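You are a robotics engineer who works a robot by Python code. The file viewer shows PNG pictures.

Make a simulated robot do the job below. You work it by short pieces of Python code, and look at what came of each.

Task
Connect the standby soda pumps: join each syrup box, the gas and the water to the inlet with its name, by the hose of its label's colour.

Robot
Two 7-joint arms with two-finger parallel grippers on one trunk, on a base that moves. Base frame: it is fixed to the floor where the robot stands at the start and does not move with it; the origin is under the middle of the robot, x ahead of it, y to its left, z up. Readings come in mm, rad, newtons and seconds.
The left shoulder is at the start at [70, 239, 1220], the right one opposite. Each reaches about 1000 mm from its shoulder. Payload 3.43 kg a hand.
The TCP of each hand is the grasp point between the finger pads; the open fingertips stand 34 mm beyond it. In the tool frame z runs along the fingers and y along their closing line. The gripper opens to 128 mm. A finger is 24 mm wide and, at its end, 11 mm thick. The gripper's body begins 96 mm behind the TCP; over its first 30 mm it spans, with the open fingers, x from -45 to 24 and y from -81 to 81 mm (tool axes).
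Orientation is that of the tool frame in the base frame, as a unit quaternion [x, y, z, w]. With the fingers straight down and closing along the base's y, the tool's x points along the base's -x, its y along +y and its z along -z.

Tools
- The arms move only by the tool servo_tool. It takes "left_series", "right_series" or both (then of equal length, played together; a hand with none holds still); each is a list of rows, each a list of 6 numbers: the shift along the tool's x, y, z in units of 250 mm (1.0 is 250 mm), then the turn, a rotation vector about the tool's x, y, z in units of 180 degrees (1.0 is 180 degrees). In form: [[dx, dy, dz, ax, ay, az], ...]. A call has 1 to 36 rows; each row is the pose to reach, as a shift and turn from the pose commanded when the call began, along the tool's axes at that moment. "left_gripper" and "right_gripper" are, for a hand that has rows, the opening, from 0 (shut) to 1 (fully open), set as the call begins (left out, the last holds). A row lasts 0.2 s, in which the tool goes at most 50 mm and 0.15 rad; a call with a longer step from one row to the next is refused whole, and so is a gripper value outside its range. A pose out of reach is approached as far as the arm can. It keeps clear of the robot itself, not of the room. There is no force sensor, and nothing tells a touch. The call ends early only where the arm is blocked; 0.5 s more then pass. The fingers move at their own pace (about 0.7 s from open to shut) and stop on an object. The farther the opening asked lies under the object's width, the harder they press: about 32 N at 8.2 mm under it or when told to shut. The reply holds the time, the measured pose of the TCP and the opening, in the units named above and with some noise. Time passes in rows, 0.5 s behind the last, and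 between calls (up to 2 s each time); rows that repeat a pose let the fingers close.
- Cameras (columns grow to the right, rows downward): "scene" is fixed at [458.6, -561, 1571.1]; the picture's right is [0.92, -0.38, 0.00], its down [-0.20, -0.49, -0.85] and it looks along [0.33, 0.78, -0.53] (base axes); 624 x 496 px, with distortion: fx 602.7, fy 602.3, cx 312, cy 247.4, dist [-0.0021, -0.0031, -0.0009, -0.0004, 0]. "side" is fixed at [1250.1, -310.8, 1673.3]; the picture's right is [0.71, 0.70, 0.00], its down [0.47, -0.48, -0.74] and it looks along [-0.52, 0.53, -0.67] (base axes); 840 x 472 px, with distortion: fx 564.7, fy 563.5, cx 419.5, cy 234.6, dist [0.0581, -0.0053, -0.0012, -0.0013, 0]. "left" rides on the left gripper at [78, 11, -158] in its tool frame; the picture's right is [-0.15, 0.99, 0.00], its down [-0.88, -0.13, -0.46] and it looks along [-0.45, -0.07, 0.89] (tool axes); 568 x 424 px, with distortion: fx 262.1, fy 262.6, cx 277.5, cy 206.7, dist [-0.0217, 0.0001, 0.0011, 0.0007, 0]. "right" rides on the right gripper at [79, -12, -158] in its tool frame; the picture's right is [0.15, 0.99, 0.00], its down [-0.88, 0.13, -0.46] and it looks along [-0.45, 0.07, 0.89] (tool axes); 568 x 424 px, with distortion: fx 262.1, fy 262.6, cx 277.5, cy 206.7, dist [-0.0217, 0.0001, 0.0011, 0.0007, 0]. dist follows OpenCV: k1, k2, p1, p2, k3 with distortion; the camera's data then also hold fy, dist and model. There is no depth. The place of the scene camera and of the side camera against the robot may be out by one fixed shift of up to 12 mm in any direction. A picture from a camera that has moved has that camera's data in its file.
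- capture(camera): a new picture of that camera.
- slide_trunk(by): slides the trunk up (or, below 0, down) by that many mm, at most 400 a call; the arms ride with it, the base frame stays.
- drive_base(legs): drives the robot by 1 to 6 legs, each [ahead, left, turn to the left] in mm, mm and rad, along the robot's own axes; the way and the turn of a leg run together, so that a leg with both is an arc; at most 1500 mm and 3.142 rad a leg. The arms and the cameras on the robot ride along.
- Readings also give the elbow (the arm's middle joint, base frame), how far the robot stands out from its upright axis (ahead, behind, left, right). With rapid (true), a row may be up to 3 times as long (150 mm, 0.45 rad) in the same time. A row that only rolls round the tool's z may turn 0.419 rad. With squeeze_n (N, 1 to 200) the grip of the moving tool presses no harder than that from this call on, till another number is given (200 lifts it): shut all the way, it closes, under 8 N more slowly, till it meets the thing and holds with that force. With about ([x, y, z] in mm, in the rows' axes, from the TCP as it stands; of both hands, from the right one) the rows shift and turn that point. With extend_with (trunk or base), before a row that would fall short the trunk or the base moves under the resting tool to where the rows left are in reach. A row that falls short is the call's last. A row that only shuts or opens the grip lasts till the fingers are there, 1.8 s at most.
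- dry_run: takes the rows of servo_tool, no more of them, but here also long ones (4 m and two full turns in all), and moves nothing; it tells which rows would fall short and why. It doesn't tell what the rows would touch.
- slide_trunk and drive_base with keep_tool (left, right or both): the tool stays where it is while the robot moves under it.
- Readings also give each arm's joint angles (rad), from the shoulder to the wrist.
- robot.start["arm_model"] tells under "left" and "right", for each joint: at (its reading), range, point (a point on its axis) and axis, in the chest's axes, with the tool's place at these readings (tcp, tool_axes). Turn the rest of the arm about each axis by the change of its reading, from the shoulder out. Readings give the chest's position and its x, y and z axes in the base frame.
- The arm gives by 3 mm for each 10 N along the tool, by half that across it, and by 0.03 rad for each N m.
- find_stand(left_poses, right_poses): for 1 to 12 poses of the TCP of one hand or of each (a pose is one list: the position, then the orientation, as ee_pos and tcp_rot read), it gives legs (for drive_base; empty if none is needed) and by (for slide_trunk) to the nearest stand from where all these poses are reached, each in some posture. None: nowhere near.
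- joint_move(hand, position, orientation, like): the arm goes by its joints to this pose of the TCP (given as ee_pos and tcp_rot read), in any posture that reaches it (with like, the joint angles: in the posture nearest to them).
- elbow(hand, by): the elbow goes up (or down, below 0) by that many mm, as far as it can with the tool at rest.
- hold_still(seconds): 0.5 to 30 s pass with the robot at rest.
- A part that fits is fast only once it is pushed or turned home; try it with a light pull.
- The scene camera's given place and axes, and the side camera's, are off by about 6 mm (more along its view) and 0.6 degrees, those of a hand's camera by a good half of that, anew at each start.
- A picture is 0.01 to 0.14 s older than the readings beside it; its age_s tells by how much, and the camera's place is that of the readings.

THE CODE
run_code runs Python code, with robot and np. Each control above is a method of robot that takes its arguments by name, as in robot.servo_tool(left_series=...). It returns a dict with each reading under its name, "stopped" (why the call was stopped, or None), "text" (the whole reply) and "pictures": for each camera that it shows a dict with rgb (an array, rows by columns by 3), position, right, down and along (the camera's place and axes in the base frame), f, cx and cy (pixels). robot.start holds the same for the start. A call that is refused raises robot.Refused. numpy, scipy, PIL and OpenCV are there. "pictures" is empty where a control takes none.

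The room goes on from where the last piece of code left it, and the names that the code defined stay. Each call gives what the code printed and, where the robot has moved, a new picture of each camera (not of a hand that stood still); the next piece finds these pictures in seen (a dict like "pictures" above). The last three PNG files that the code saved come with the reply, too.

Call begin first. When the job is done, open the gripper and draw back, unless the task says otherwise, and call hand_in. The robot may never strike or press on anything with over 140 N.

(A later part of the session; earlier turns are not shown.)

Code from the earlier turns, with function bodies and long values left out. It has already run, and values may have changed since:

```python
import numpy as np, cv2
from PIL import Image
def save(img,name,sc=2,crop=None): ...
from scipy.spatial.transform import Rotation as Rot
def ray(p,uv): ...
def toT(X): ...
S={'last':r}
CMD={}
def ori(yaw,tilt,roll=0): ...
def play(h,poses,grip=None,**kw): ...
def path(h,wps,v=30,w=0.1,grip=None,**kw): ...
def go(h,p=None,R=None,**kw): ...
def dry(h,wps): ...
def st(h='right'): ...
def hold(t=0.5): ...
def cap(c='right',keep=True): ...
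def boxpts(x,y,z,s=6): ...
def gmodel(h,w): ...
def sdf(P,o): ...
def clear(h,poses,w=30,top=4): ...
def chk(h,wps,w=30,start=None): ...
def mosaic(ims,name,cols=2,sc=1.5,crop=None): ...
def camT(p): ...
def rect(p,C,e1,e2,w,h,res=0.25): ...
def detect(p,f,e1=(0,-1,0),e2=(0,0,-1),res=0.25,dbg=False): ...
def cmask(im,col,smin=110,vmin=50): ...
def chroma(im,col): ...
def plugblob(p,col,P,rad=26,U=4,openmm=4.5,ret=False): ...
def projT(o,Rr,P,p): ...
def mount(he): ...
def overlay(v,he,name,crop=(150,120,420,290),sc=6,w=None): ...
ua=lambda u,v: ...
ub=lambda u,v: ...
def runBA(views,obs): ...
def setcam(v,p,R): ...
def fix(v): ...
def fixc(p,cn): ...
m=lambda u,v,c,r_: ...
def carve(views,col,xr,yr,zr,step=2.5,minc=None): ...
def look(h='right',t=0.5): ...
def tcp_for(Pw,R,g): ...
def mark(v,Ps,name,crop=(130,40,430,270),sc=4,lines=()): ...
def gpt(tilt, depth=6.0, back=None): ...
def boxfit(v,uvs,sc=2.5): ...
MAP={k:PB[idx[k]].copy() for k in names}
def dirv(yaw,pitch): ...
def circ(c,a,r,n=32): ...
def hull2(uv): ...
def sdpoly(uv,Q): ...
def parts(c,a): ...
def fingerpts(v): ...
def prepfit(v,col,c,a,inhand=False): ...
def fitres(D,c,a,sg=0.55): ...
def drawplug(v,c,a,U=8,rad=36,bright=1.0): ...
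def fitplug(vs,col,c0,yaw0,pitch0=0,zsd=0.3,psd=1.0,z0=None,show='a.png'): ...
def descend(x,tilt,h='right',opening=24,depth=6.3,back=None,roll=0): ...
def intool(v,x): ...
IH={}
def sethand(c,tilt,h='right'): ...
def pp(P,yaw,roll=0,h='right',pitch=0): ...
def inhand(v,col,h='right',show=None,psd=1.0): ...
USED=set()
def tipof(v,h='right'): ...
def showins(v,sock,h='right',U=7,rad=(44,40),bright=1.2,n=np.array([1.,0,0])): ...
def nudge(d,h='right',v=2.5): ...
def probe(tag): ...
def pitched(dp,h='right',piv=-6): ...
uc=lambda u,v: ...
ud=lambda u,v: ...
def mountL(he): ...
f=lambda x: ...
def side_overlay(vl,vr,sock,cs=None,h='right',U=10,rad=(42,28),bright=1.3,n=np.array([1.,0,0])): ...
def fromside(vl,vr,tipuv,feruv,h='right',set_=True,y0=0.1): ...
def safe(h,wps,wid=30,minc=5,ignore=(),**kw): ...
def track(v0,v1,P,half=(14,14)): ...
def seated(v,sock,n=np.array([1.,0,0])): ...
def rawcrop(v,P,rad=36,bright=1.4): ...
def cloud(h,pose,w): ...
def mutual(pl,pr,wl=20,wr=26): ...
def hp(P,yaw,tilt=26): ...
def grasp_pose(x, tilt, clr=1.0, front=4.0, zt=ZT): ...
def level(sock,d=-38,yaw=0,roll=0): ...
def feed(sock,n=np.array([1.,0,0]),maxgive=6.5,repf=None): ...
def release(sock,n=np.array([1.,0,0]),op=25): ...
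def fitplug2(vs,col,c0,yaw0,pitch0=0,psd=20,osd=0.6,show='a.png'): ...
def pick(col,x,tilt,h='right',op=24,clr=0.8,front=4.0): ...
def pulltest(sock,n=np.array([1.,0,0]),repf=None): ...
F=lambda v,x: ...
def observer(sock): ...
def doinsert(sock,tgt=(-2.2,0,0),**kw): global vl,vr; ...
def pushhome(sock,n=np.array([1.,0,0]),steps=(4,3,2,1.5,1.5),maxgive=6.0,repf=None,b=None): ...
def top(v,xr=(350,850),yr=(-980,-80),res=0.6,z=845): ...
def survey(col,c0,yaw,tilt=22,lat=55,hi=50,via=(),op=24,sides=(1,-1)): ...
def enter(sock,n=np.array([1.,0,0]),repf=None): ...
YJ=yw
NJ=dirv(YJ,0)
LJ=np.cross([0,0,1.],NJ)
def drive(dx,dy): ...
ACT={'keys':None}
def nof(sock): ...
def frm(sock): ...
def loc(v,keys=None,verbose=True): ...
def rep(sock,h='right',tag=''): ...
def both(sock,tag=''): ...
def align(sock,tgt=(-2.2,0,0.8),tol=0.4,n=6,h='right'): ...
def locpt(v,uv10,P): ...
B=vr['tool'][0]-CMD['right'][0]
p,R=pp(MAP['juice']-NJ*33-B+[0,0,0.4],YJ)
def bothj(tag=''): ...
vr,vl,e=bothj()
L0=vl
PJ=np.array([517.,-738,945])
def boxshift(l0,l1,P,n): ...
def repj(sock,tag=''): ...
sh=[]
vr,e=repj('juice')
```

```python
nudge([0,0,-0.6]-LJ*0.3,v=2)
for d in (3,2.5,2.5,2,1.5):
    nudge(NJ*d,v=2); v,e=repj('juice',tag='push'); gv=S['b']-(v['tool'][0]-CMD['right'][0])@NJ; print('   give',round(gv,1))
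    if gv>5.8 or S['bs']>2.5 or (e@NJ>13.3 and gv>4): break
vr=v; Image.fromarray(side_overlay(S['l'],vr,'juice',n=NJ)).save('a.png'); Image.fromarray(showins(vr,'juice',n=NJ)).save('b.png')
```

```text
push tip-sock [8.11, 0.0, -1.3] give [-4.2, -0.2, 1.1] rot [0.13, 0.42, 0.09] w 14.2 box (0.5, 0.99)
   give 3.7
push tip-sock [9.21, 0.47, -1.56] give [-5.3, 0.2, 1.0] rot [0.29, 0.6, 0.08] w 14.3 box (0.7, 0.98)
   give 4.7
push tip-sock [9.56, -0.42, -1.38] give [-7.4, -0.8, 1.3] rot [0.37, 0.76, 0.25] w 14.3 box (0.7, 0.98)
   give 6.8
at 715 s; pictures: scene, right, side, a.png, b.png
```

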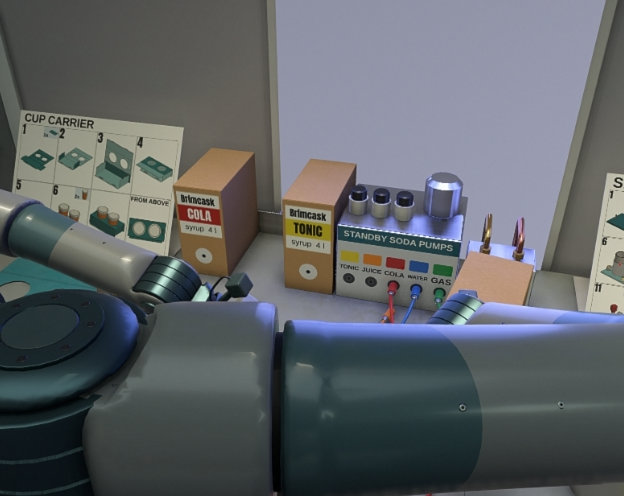

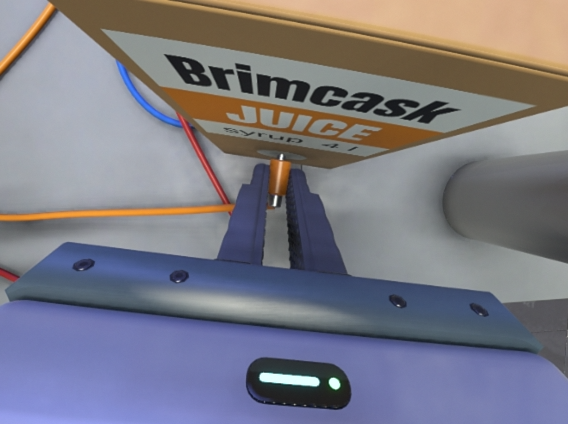

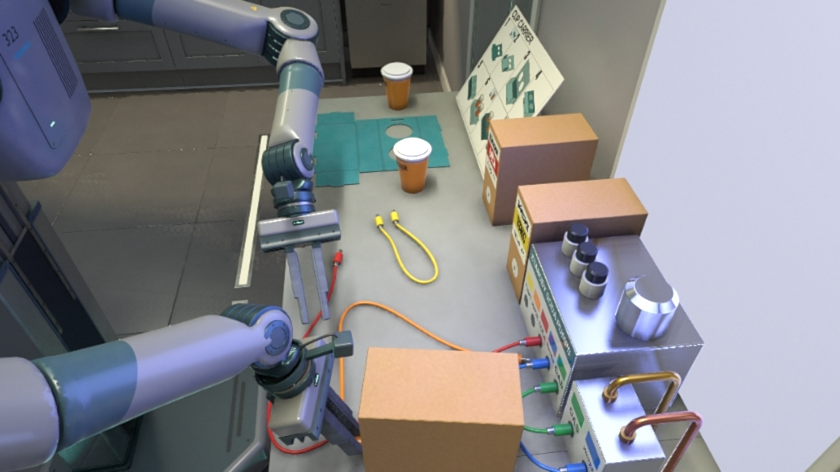

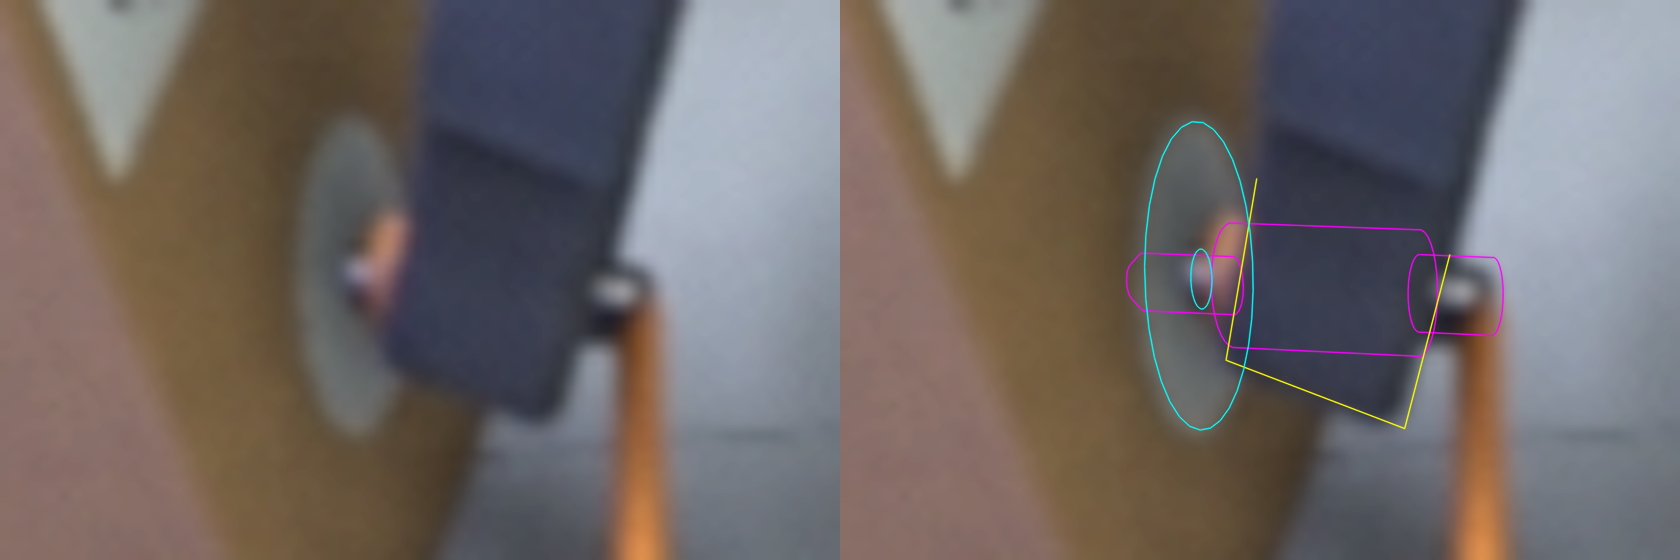

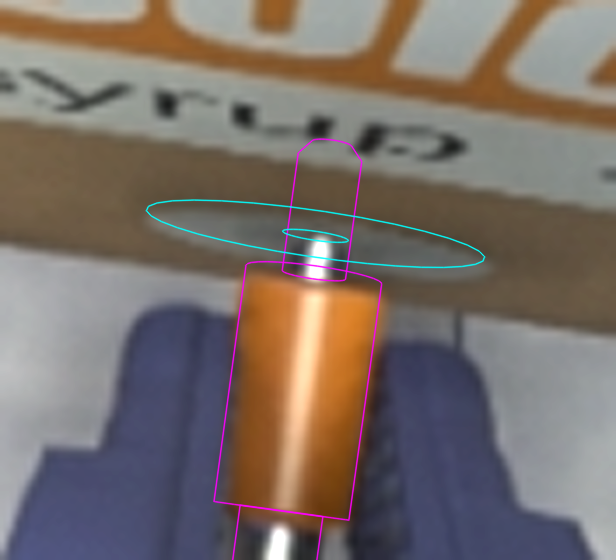

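```python
nudge(-NJ*6.0,v=2.5); v,e=repj('juice',tag='relaxed')
play('right',[CMD['right']]*3,grip=21/128)
vr,e=repj('juice',tag='open')
P=MAP['juice']-NJ*(13+5-S['bs'])
Image.fromarray(side_overlay(S['l'],vr,'juice',n=NJ)).save('a.png'); mosaic([rawcrop(vr,P),drawplug(vr,P,NJ,bright=1.3)],'b.png',2,1)
```

```text
relaxed tip-sock [11.4, -0.3, -0.7] give [-0.9, -0.6, 1.4] rot [0.13, 0.14, 0.18] w 14.3 box (-0.3, 0.99)
open tip-sock [10.49, 0.25, -1.0] give [-1.5, -0.0, 1.2] rot [0.15, 0.18, 0.18] w 21.5 box (0.0, 0.99)
at 718 s; pictures: scene, right, side, a.png, b.png
```

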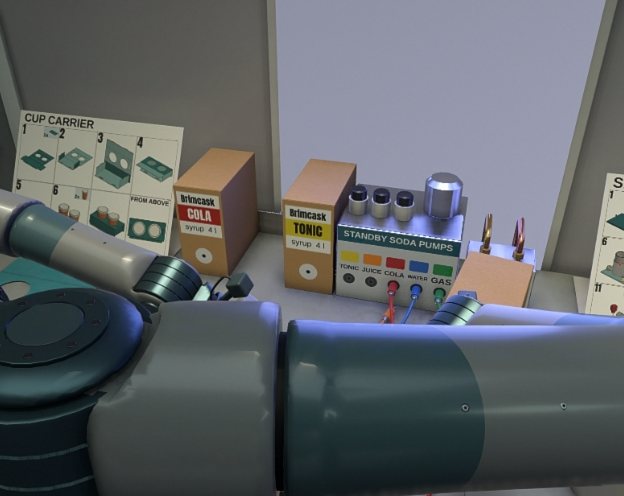

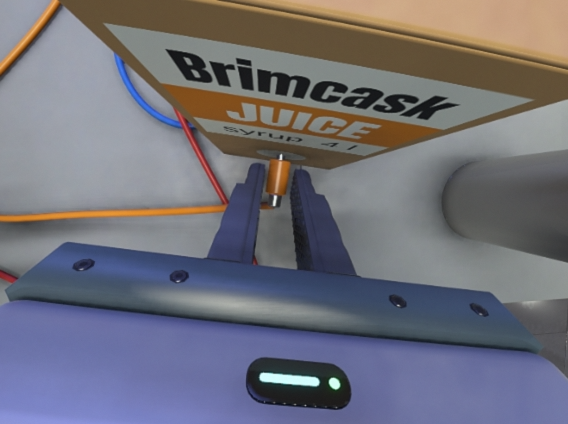

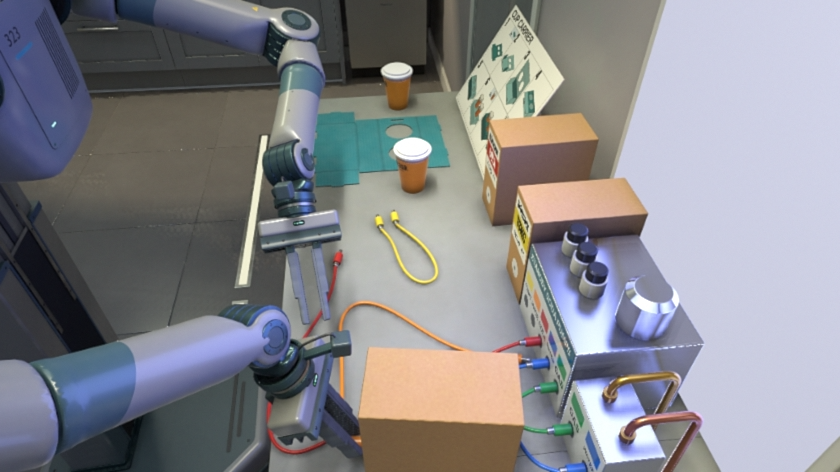

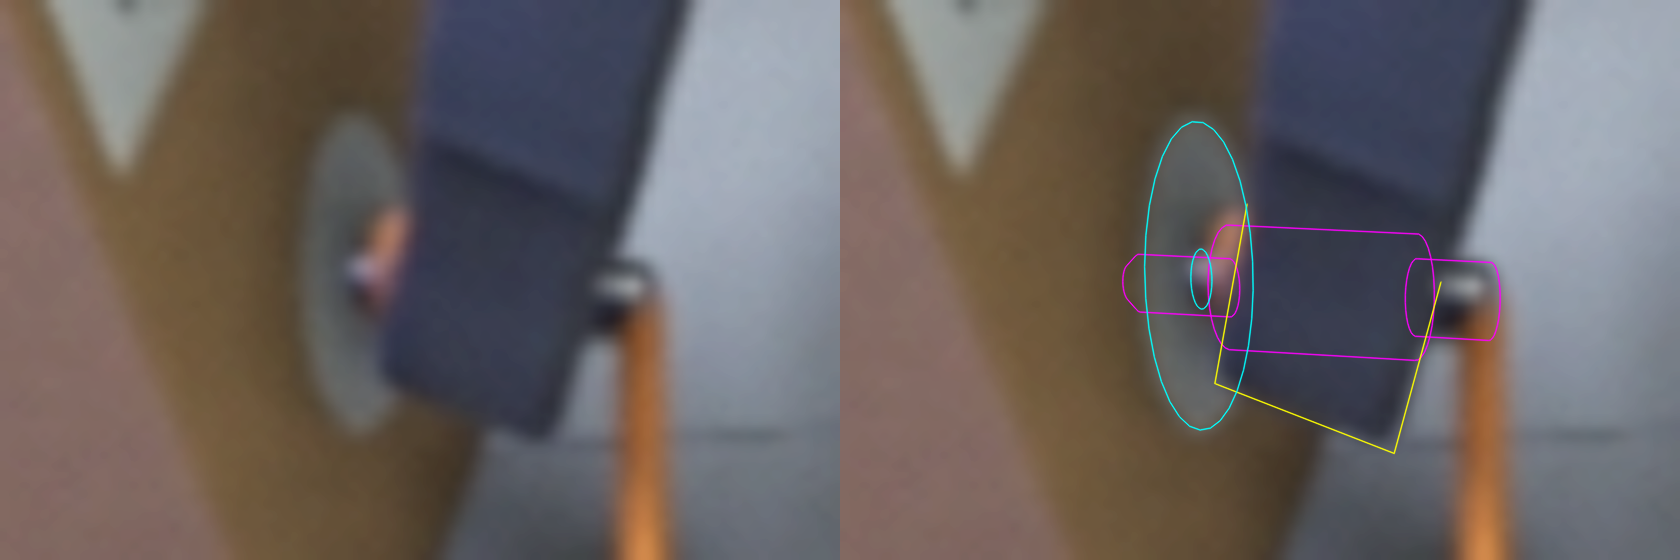

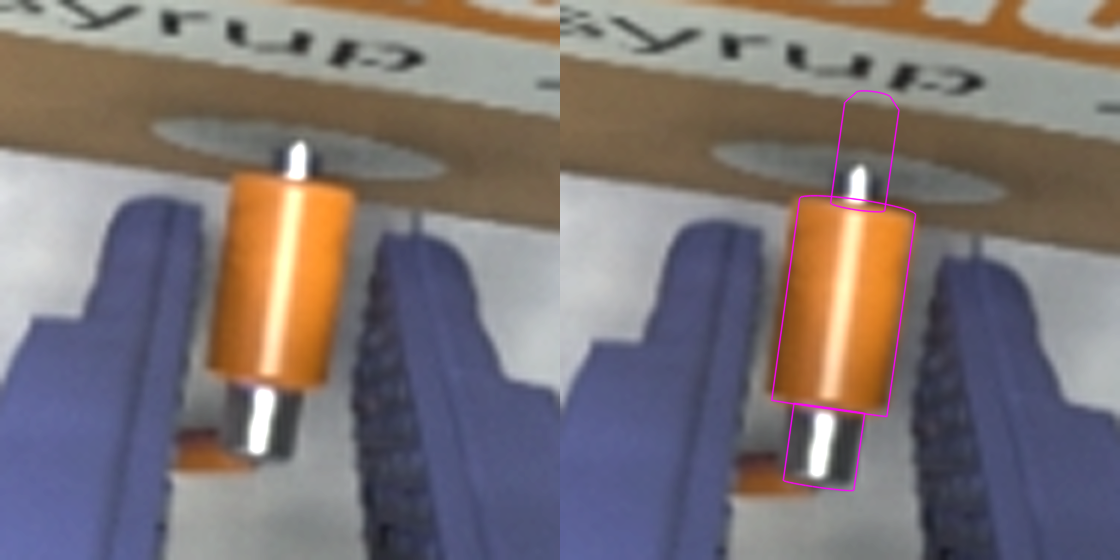

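```python
sethand([4.1,0.1,29.2],22.0)
P=MAP['juice']-NJ*18+LJ*0.6+[0,0,-0.3]
B=vr['tool'][0]-CMD['right'][0]
p,R=pp(P-B,YJ); print(p-CMD['right'][0]); print(chk('right',[(p,R)],21))
go('right',p,R,v=3,w=0.03)
v,e=repj('juice',tag='pre'); F=frm('juice')
d=np.array([9.3,0.6,-0.3])-F@e
if np.abs(d[1:]).max()>0.5: nudge(F.T@(d*[0.7,0.8,0.8]),v=3); v,e=repj('juice',tag='pre2')
S['b']=(v['tool'][0]-CMD['right'][0])@NJ
play('right',[CMD['right']]*4,grip=0)
vr,e=repj('juice',tag='closed')
Image.fromarray(side_overlay(S['l'],vr,'juice',n=NJ)).save('a.png'); Image.fromarray(showins(vr,'juice',n=NJ)).save('b.png')
```

```text
[ 1.1  0.4 -4.5]
[('finger-juice', 7.6), ('cam-juice', 31.9), ('finger-table', 34.0), ('body-juice', 45.1)]
pre tip-sock [10.41, 0.81, -0.12] give [-0.4, 0.1, 1.3] rot [-0.26, 0.03, 0.22] w 21.5 box (0.0, 0.99)
closed tip-sock [10.16, 0.66, -0.19] give [-0.6, -0.1, 1.3] rot [-0.2, 0.09, 0.23] w 14.6 box (0.0, 0.99)
at 721 s; pictures: scene, right, side, a.png, b.png
```

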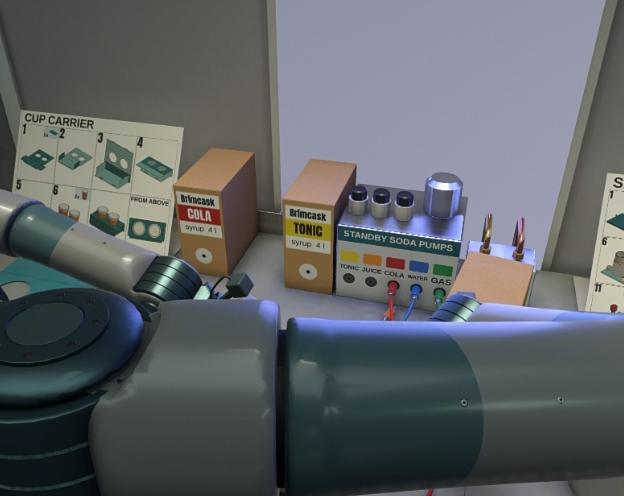

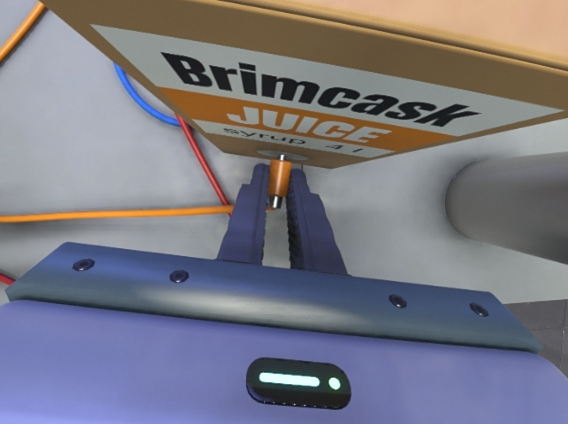

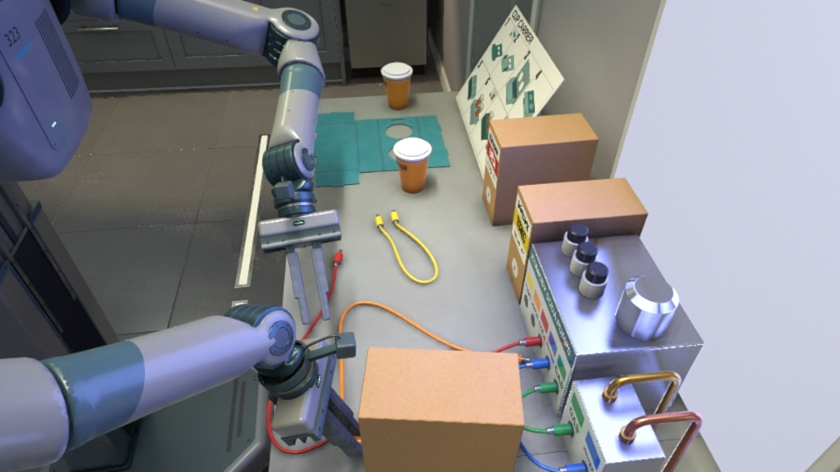

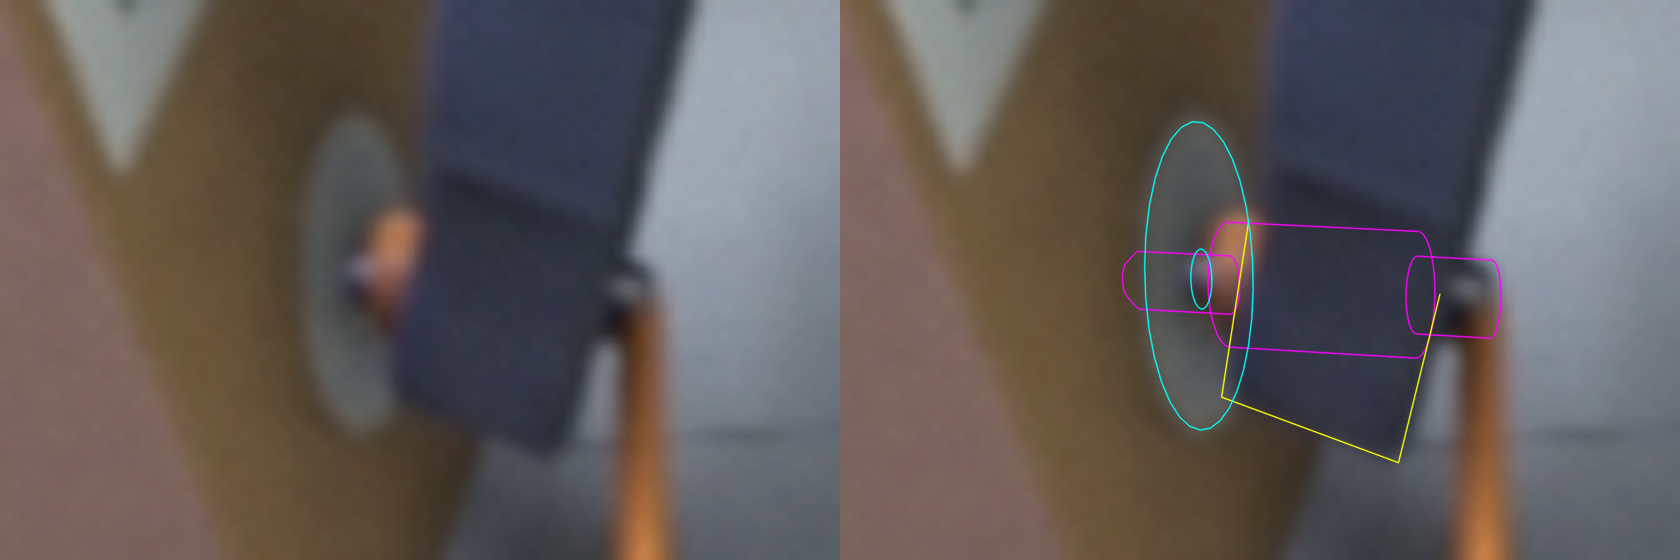

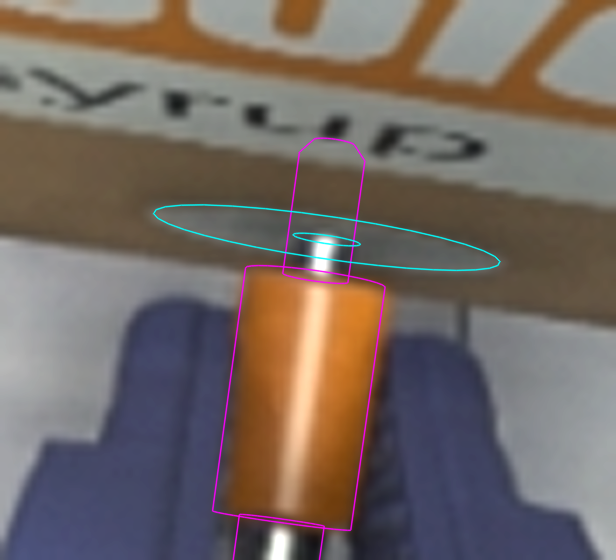

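```python
sethand(IH['right']['c']-IH['right']['a']*0.5,22.0)
for d in (4,2.5,2,1.5,1.5):
    nudge(NJ*d,v=2); v,e=repj('juice',tag='push'); gv=S['b']-(v['tool'][0]-CMD['right'][0])@NJ; print('   give',round(gv,1))
    if gv>5.8 or S['bs']>2.5 or (e@NJ>13.5 and gv>4): break
vr=v; Image.fromarray(side_overlay(S['l'],vr,'juice',n=NJ)).save('a.png'); Image.fromarray(showins(vr,'juice',n=NJ)).save('b.png')
```

```text
push tip-sock [9.43, 1.35, -1.68] give [-3.9, 0.6, 0.0] rot [-0.18, 0.34, 0.27] w 14.6 box (0.8, 0.98)
   give 3.5
push tip-sock [9.7, 0.3, -0.85] give [-5.8, -0.4, 1.1] rot [-0.11, 0.73, 0.19] w 14.6 box (1.0, 0.98)
   give 5.4
push tip-sock [12.26, 0.41, -0.13] give [-5.5, -0.2, 1.8] rot [-0.19, 0.7, 0.12] w 14.6 box (0.7, 0.98)
   give 5.1
push tip-sock [12.87, 0.32, -0.61] give [-6.3, -0.4, 1.4] rot [-0.08, 0.79, 0.21] w 14.6 box (0.8, 0.98)
   give 5.9
at 726 s; pictures: scene, right, side, a.png, b.png
```

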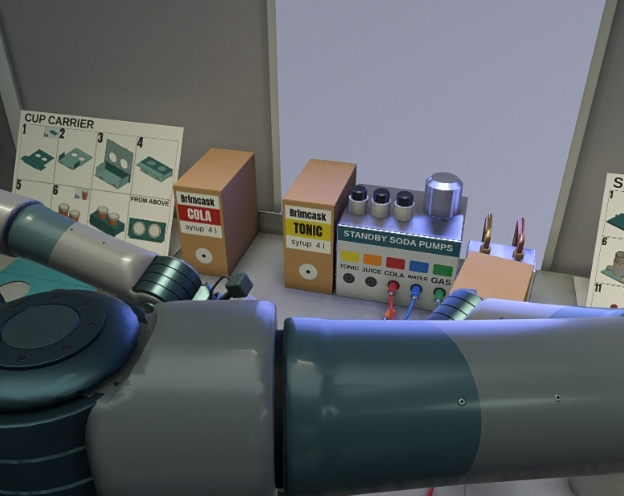

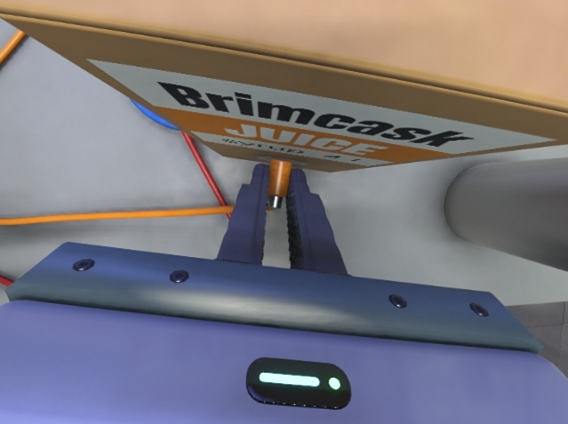

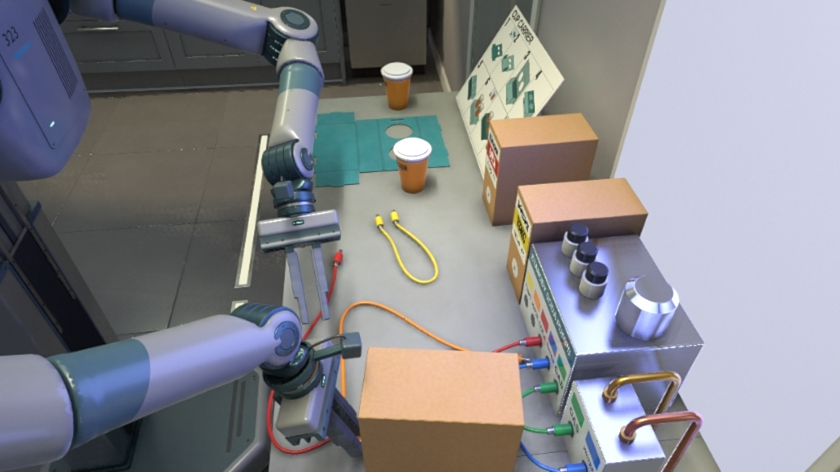

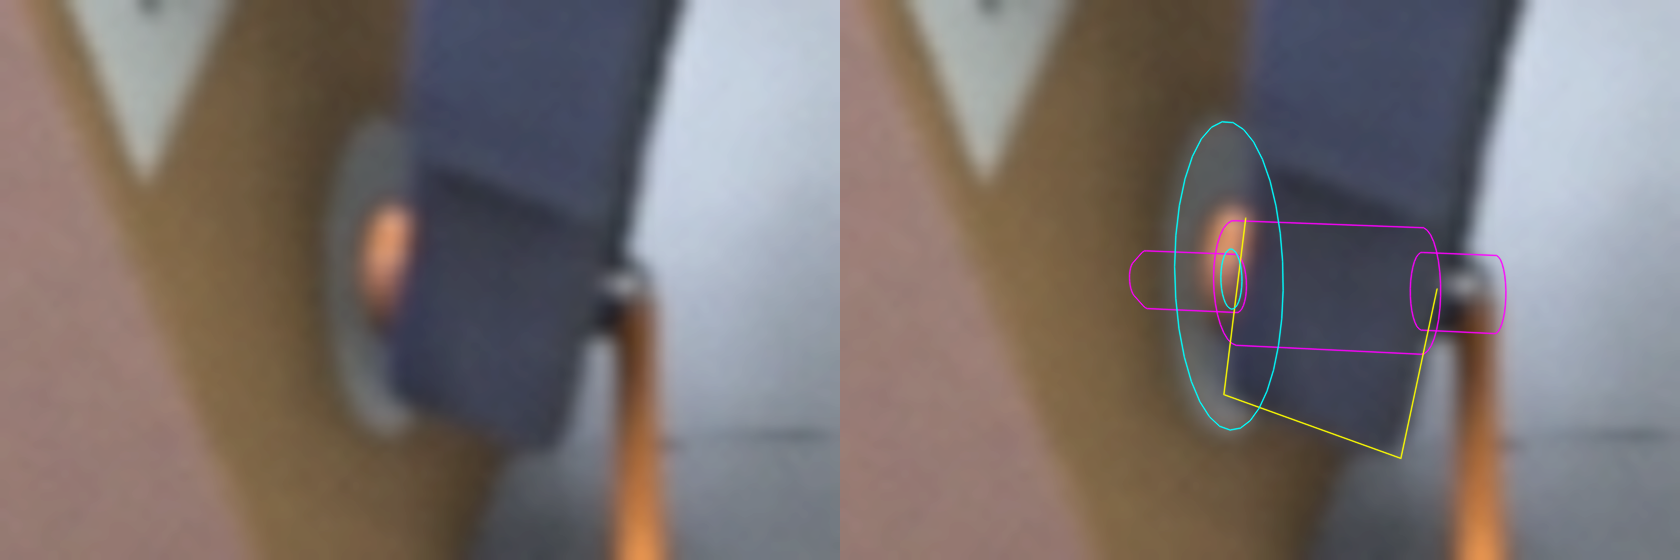

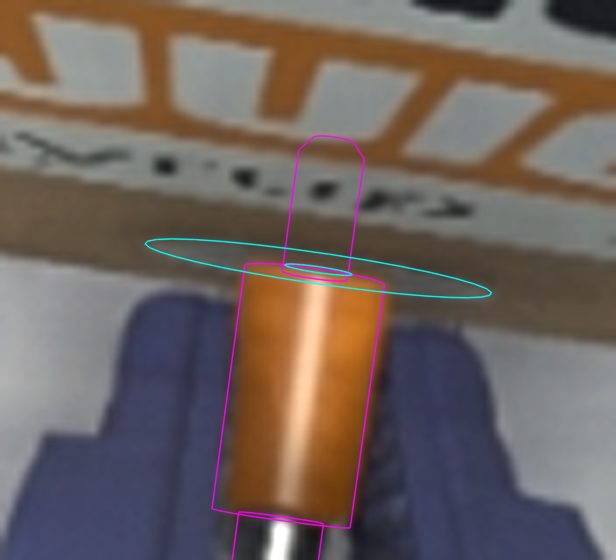

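```python
nudge(NJ*1.0,v=2); v,e=repj('juice',tag='push'); gv=S['b']-(v['tool'][0]-CMD['right'][0])@NJ
S['home']=(v,e,gv,S['b']); USED.add('juice')
pulltest('juice',NJ,repj)
vr,vl=release('juice',NJ)
```

```text
push tip-sock [12.95, 0.32, -0.61] give [-7.3, -0.4, 1.4] rot [-0.08, 0.8, 0.21] w 14.6 box (0.7, 0.98)
relax tip-sock [14.4, 0.24, -0.58] give [0.3, -0.6, 1.2] rot [0.01, 0.38, 0.29] w 14.6 box (-0.1, 0.98)
pull tip-sock [13.89, 0.32, -0.21] give [1.1, -0.6, 1.4] rot [0.12, 0.16, 0.29] w 14.6 box (-0.5, 0.98)
pull give 1.5 plug moved (left cam): relax ([-0.06, -0.0, -1.38], 1.0) pull ([0.06, 0.0, -1.21], 1.0)
reseat tip-sock [12.61, 0.19, -0.05] give [-4.7, -0.6, 1.8] rot [0.12, 0.52, 0.16] w 14.6 box (0.8, 0.98)
at 738 s; pictures: scene, right, side, a.png
```

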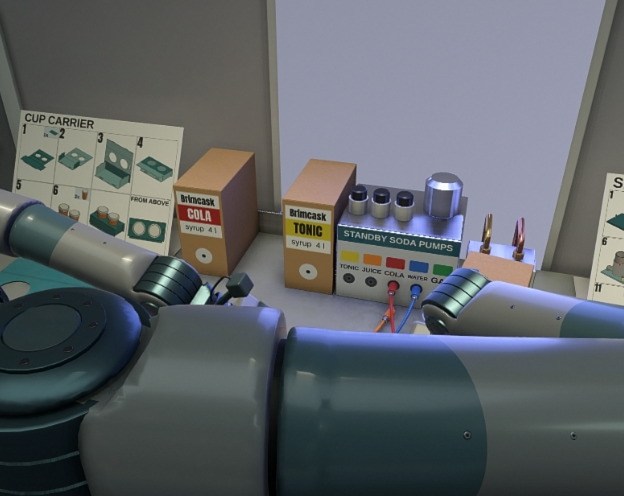

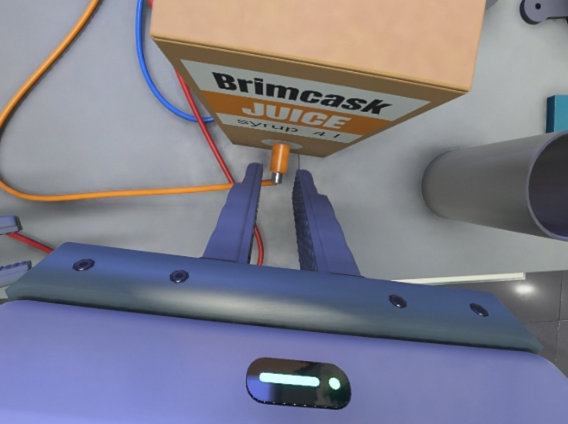

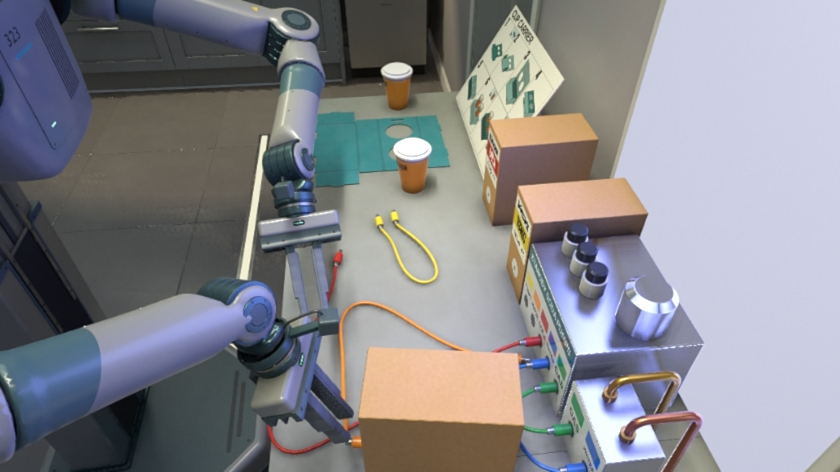

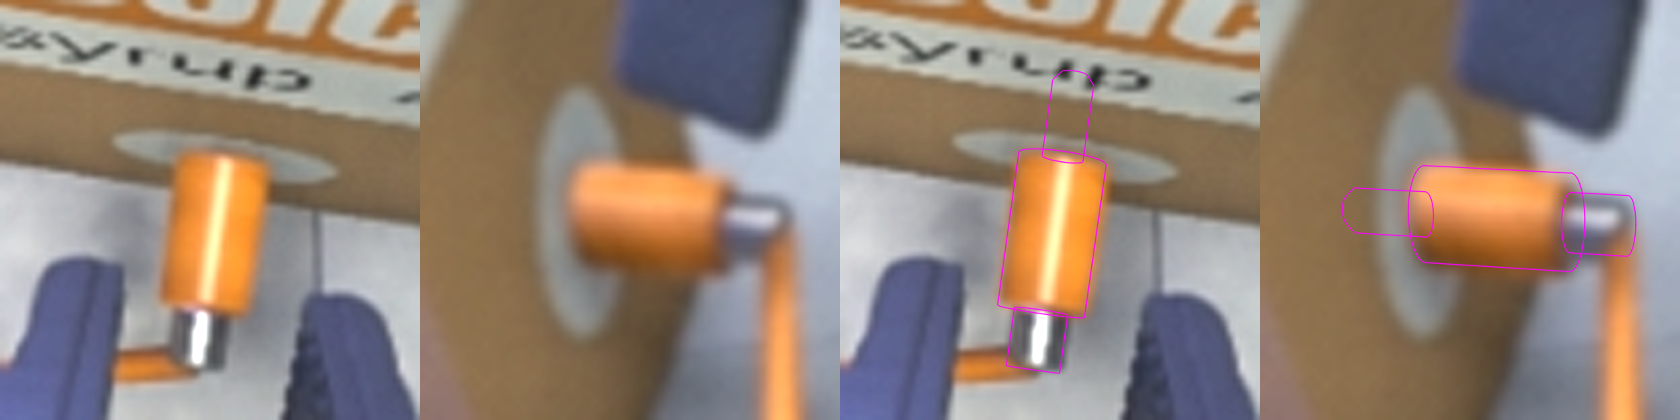

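```python
ACT['keys']=None
safe('left',[([450,-300,1100],ori(-80,38)),([460,50,1200],ori(-80,32))],22)
safe('right',[([460,-700,1010],ori(YJ,22)),([520,-570,1130],ori(0,12))],25)
drive(70,0)
safe('right',[([650,-540,1060],ori(0,15))],25)
A1=loc(look('right')); st('right')
save(A1['rgb'],'a.png',2.5); Image.fromarray(top(A1,(400,850),(-850,-150),0.5)).save('b.png')
```

```text
[('finger-table', 99.5), ('body-table', 155.0), ('finger-juice', 157.8), ('finger-cup', 193.3)]
[('finger-juice', 26.8), ('body-juice', 67.3), ('finger-table', 90.4), ('cam-juice', 91.3)]
None
base [  19.9 -276.6    0. ] 1.4704833881403943
[('finger-juice', 129.3), ('body-juice', 130.7), ('finger-pump', 144.0), ('finger-tonic', 146.2)]
 loc ['tonic', 'iT', 'iJ', 'LiT', 'LiJ', 'LiC', 'LiW', 'LiG'] [0.01, -0.25, 0.86] [-0.02, -0.02, 0.0] rms 0.2
right pos [ 648.9 -538.7 1059.6] err [-1.1  1.3 -0.4] rerr [0.03, 0.04, -0.01] w 24.6 q [1.759, 0.867, -1.932, 1.944, -1.784, 1.204, 1.152] elb [ 400.3 -812.7 1370.6] t 754.0
at 754 s; pictures: scene, right, left, side, a.png, b.png
```

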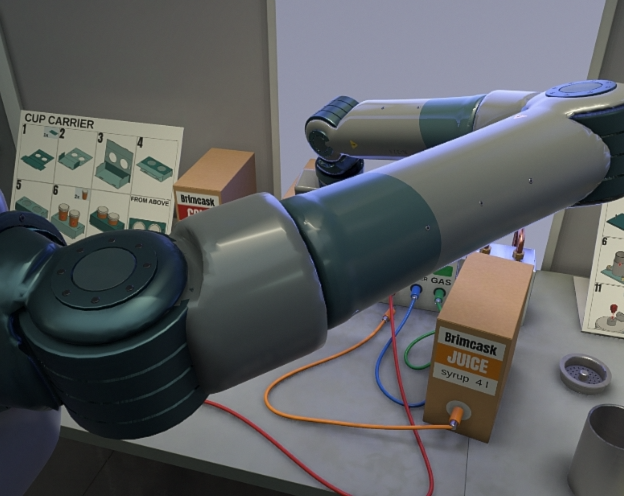

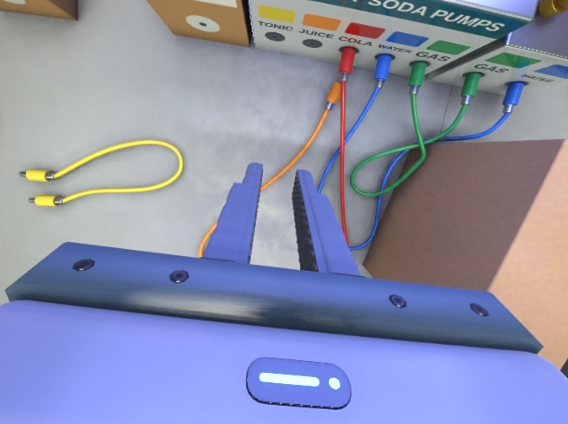

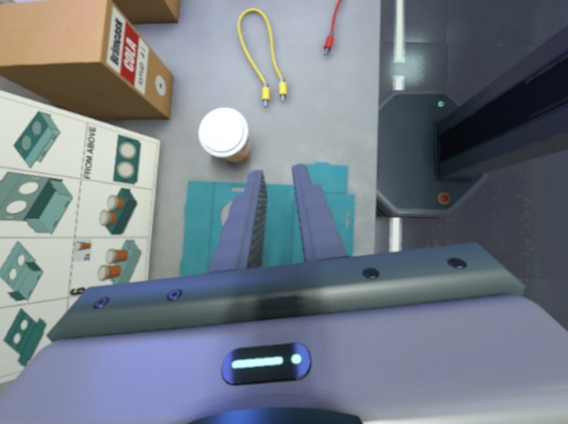

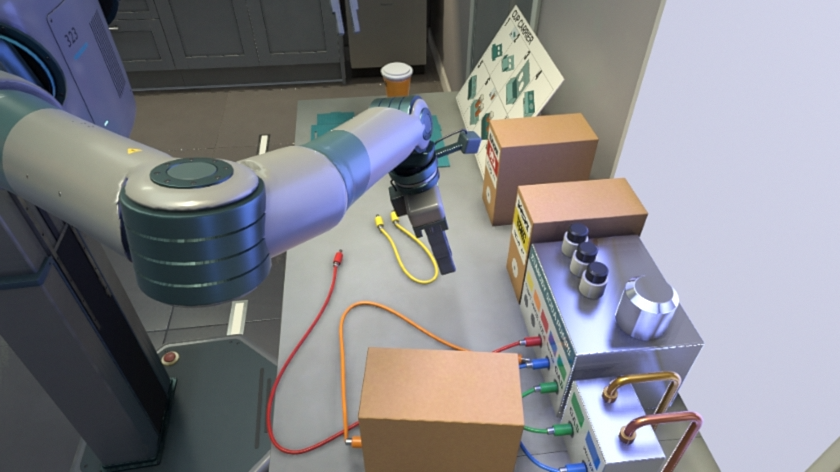

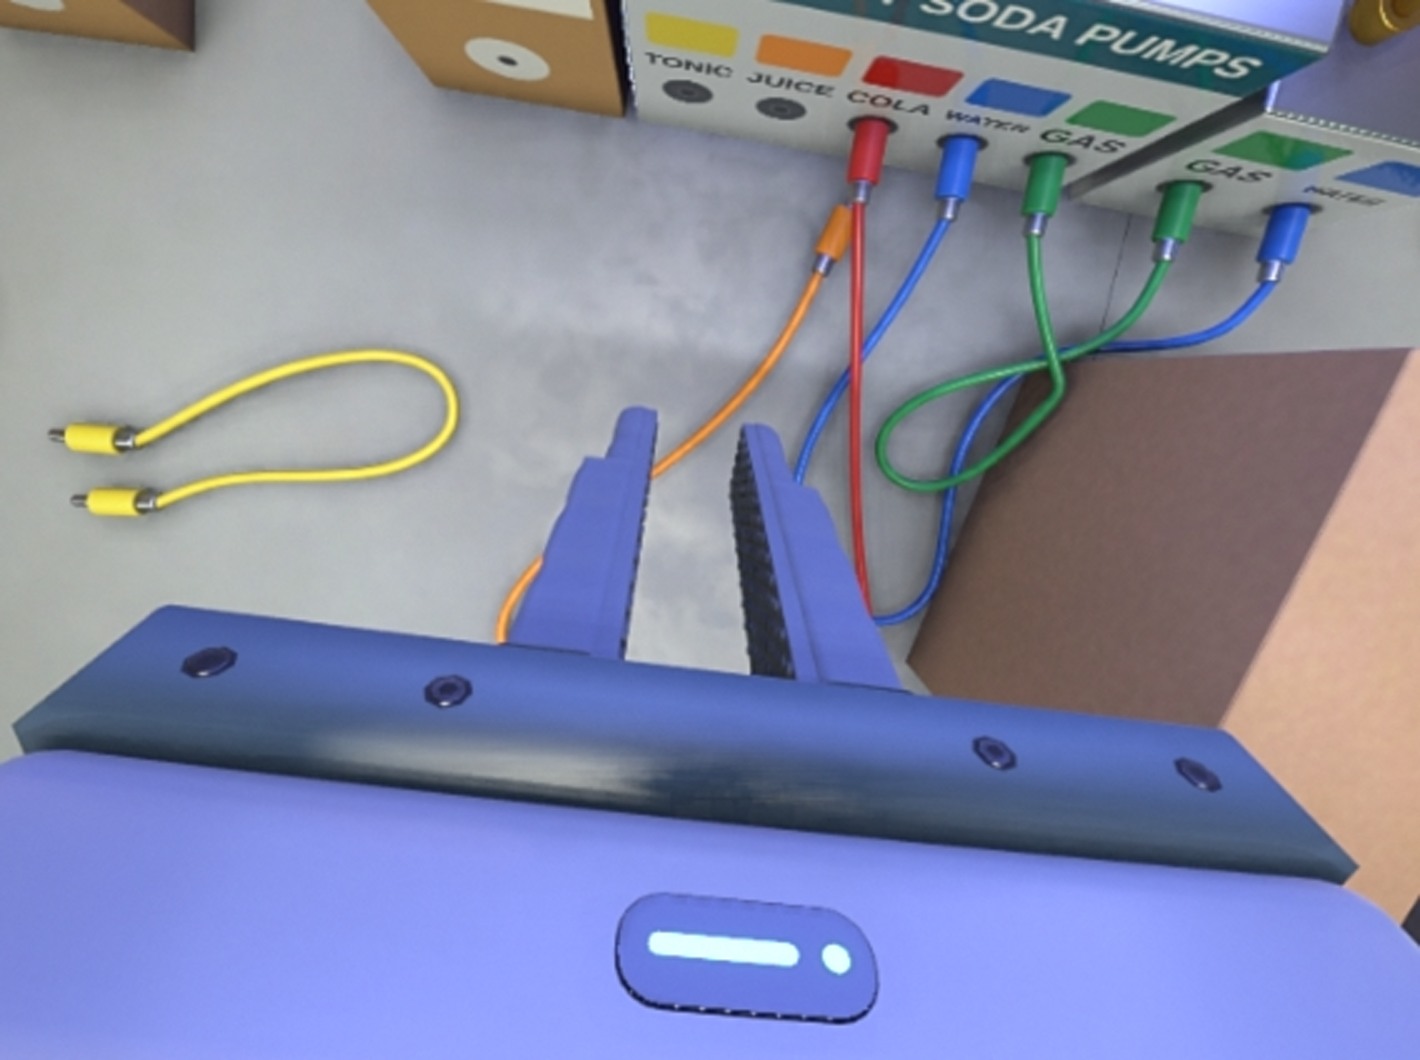

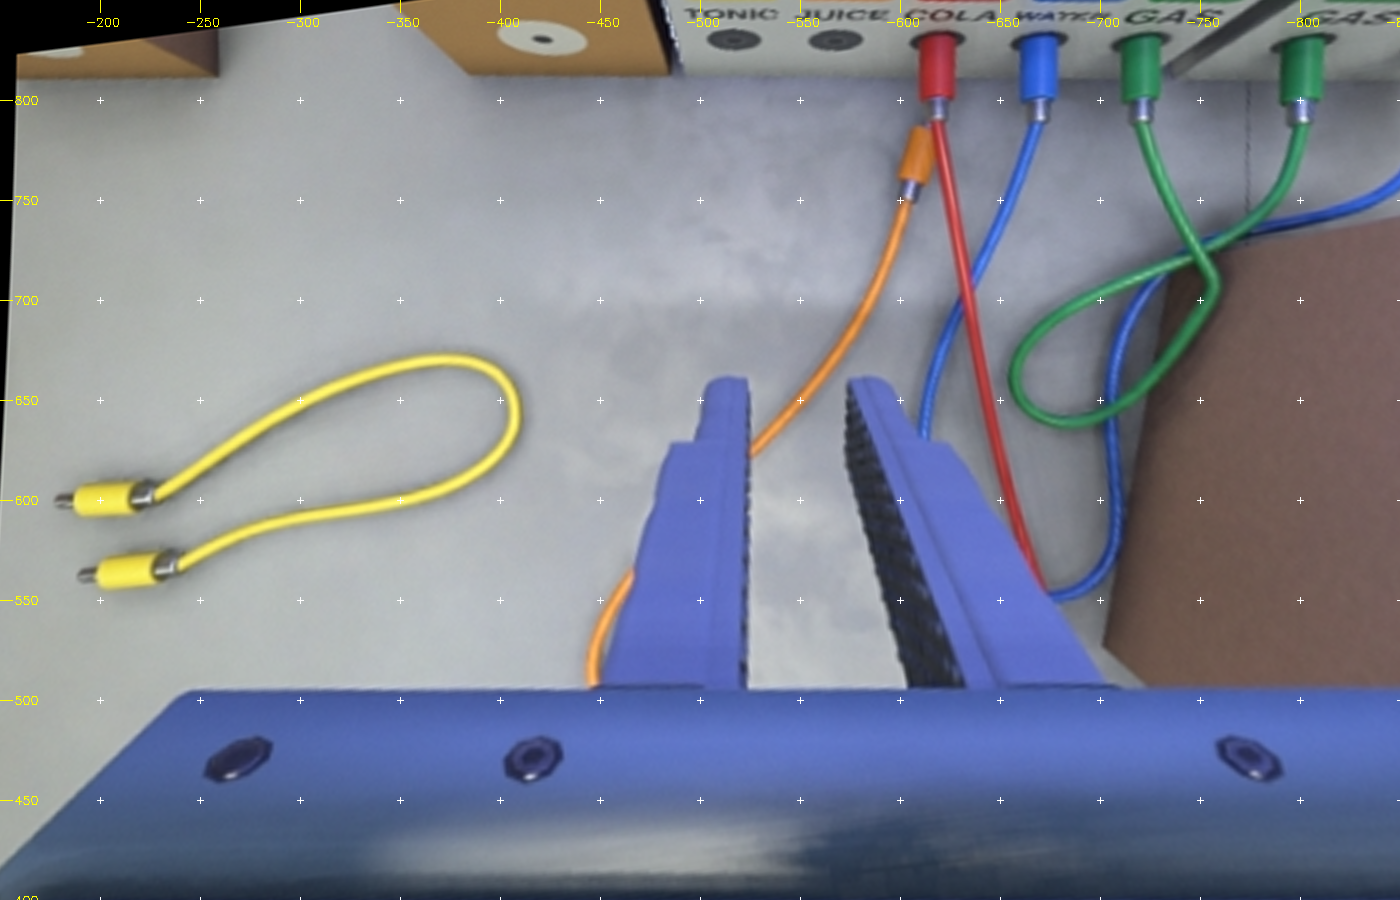

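```python
def tipp(P,yaw,tilt): R=ori(yaw,tilt); return (tcp_for(P,R,[-12,0,34]),R)
Ph=np.array([655,-553,843.0]); 
safe('right',[tipp(Ph+[0,0,40],-38,10)],24,v=20,grip=24/128)
v=loc(look('right')); e=v['tool'][0]-CMD['right'][0]; print(e)
im=top(v,(580,820),(-680,-440),0.3,z=845); Image.fromarray(im).save('a.png')
```

```text
[('finger-table', 40.8), ('body-juice', 92.6), ('body-pump', 98.0), ('cam-pump', 98.1)]
 loc ['iT'] [0.55, -0.38, 0.17] [-0.0, -0.0, -0.01] rms 0.01
[-0.2 -1.2  1.9]
at 757 s; pictures: scene, right, side, a.png
```

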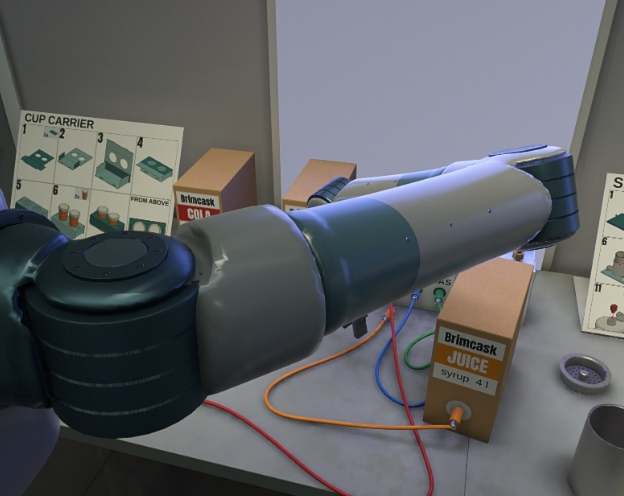

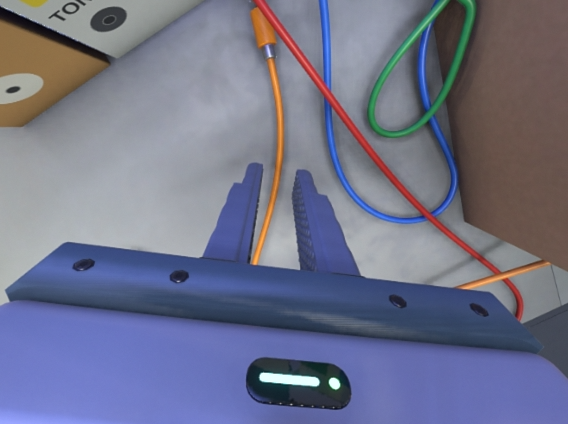

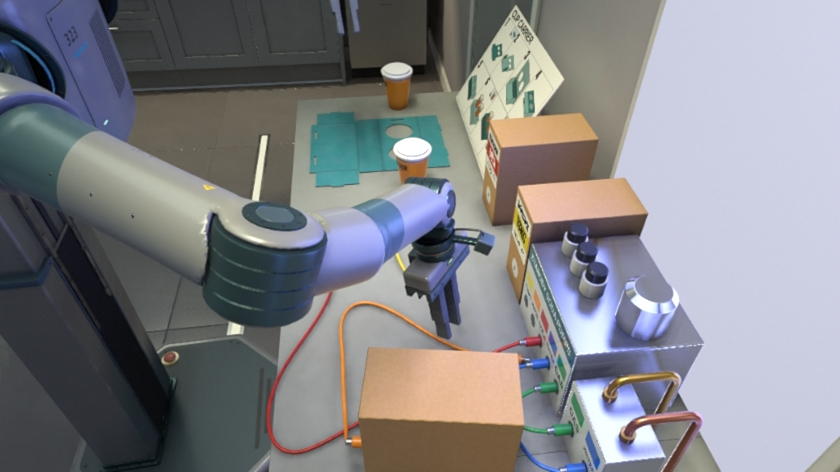

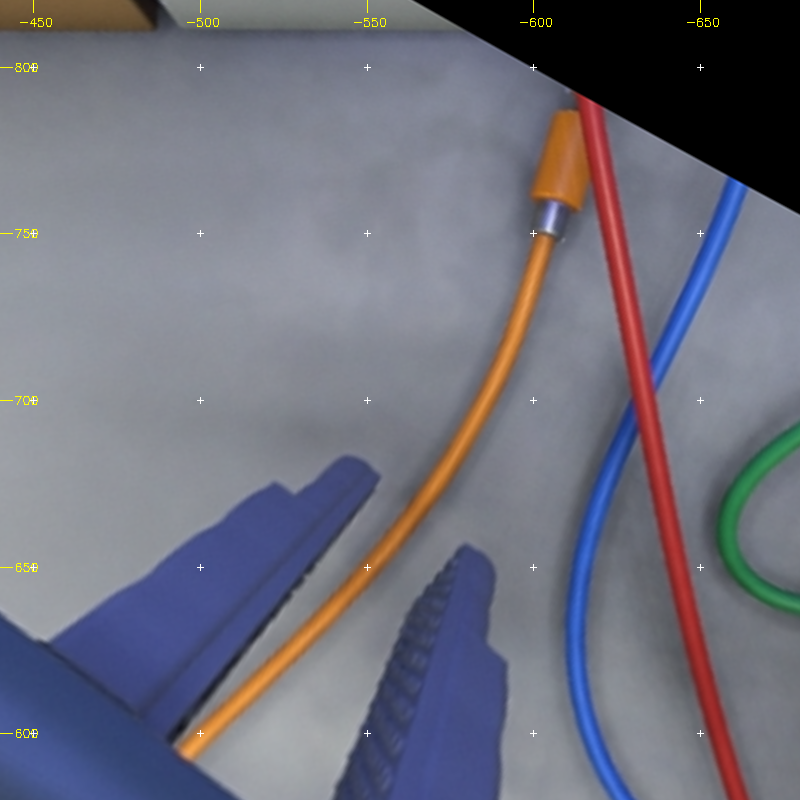

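```python
Ph=np.array([655,-554.5,842.6]); e[2]=1.2
p,R=tipp(Ph,-38,10); go('right',p-e,R,v=8); play('right',[CMD['right']]*3,grip=9.5/128); st('right')
wps=[(tipp(P,y,10)[0]-e,tipp(P,y,10)[1]) for P,y in (([640,-525,842.6],-32),([625,-490,842.6],-22))]
safe('right',wps,10,ignore=('finger-table',),v=7,w=0.05)
v=loc(look('right')); st('right')
Image.fromarray(top(v,(560,820),(-680,-400),0.33,z=845)).save('a.png')
```

```text
right pos [ 660.  -556.3  878. ] err [0.2 0.7 1. ] rerr [-0.24, -0.16, 0.13] w 9.1 q [1.45, 0.726, -1.983, 1.656, -1.922, 1.117, 1.768] elb [ 439.9 -767.9 1272.4] t 760.3
[('finger-table', -0.8), ('cam-pump', 76.3), ('cam-tonic', 89.9), ('body-juice', 100.6)]
 loc: none
right pos [ 630.8 -490.6  877.8] err [0.2 0.4 0.8] rerr [-0.34, 0.0, 0.05] w 9.0 q [1.452, 0.658, -2.0, 1.772, -1.981, 1.119, 1.686] elb [ 453.2 -743.1 1271.3] t 764.7
at 765 s; pictures: scene, right, side, a.png
```

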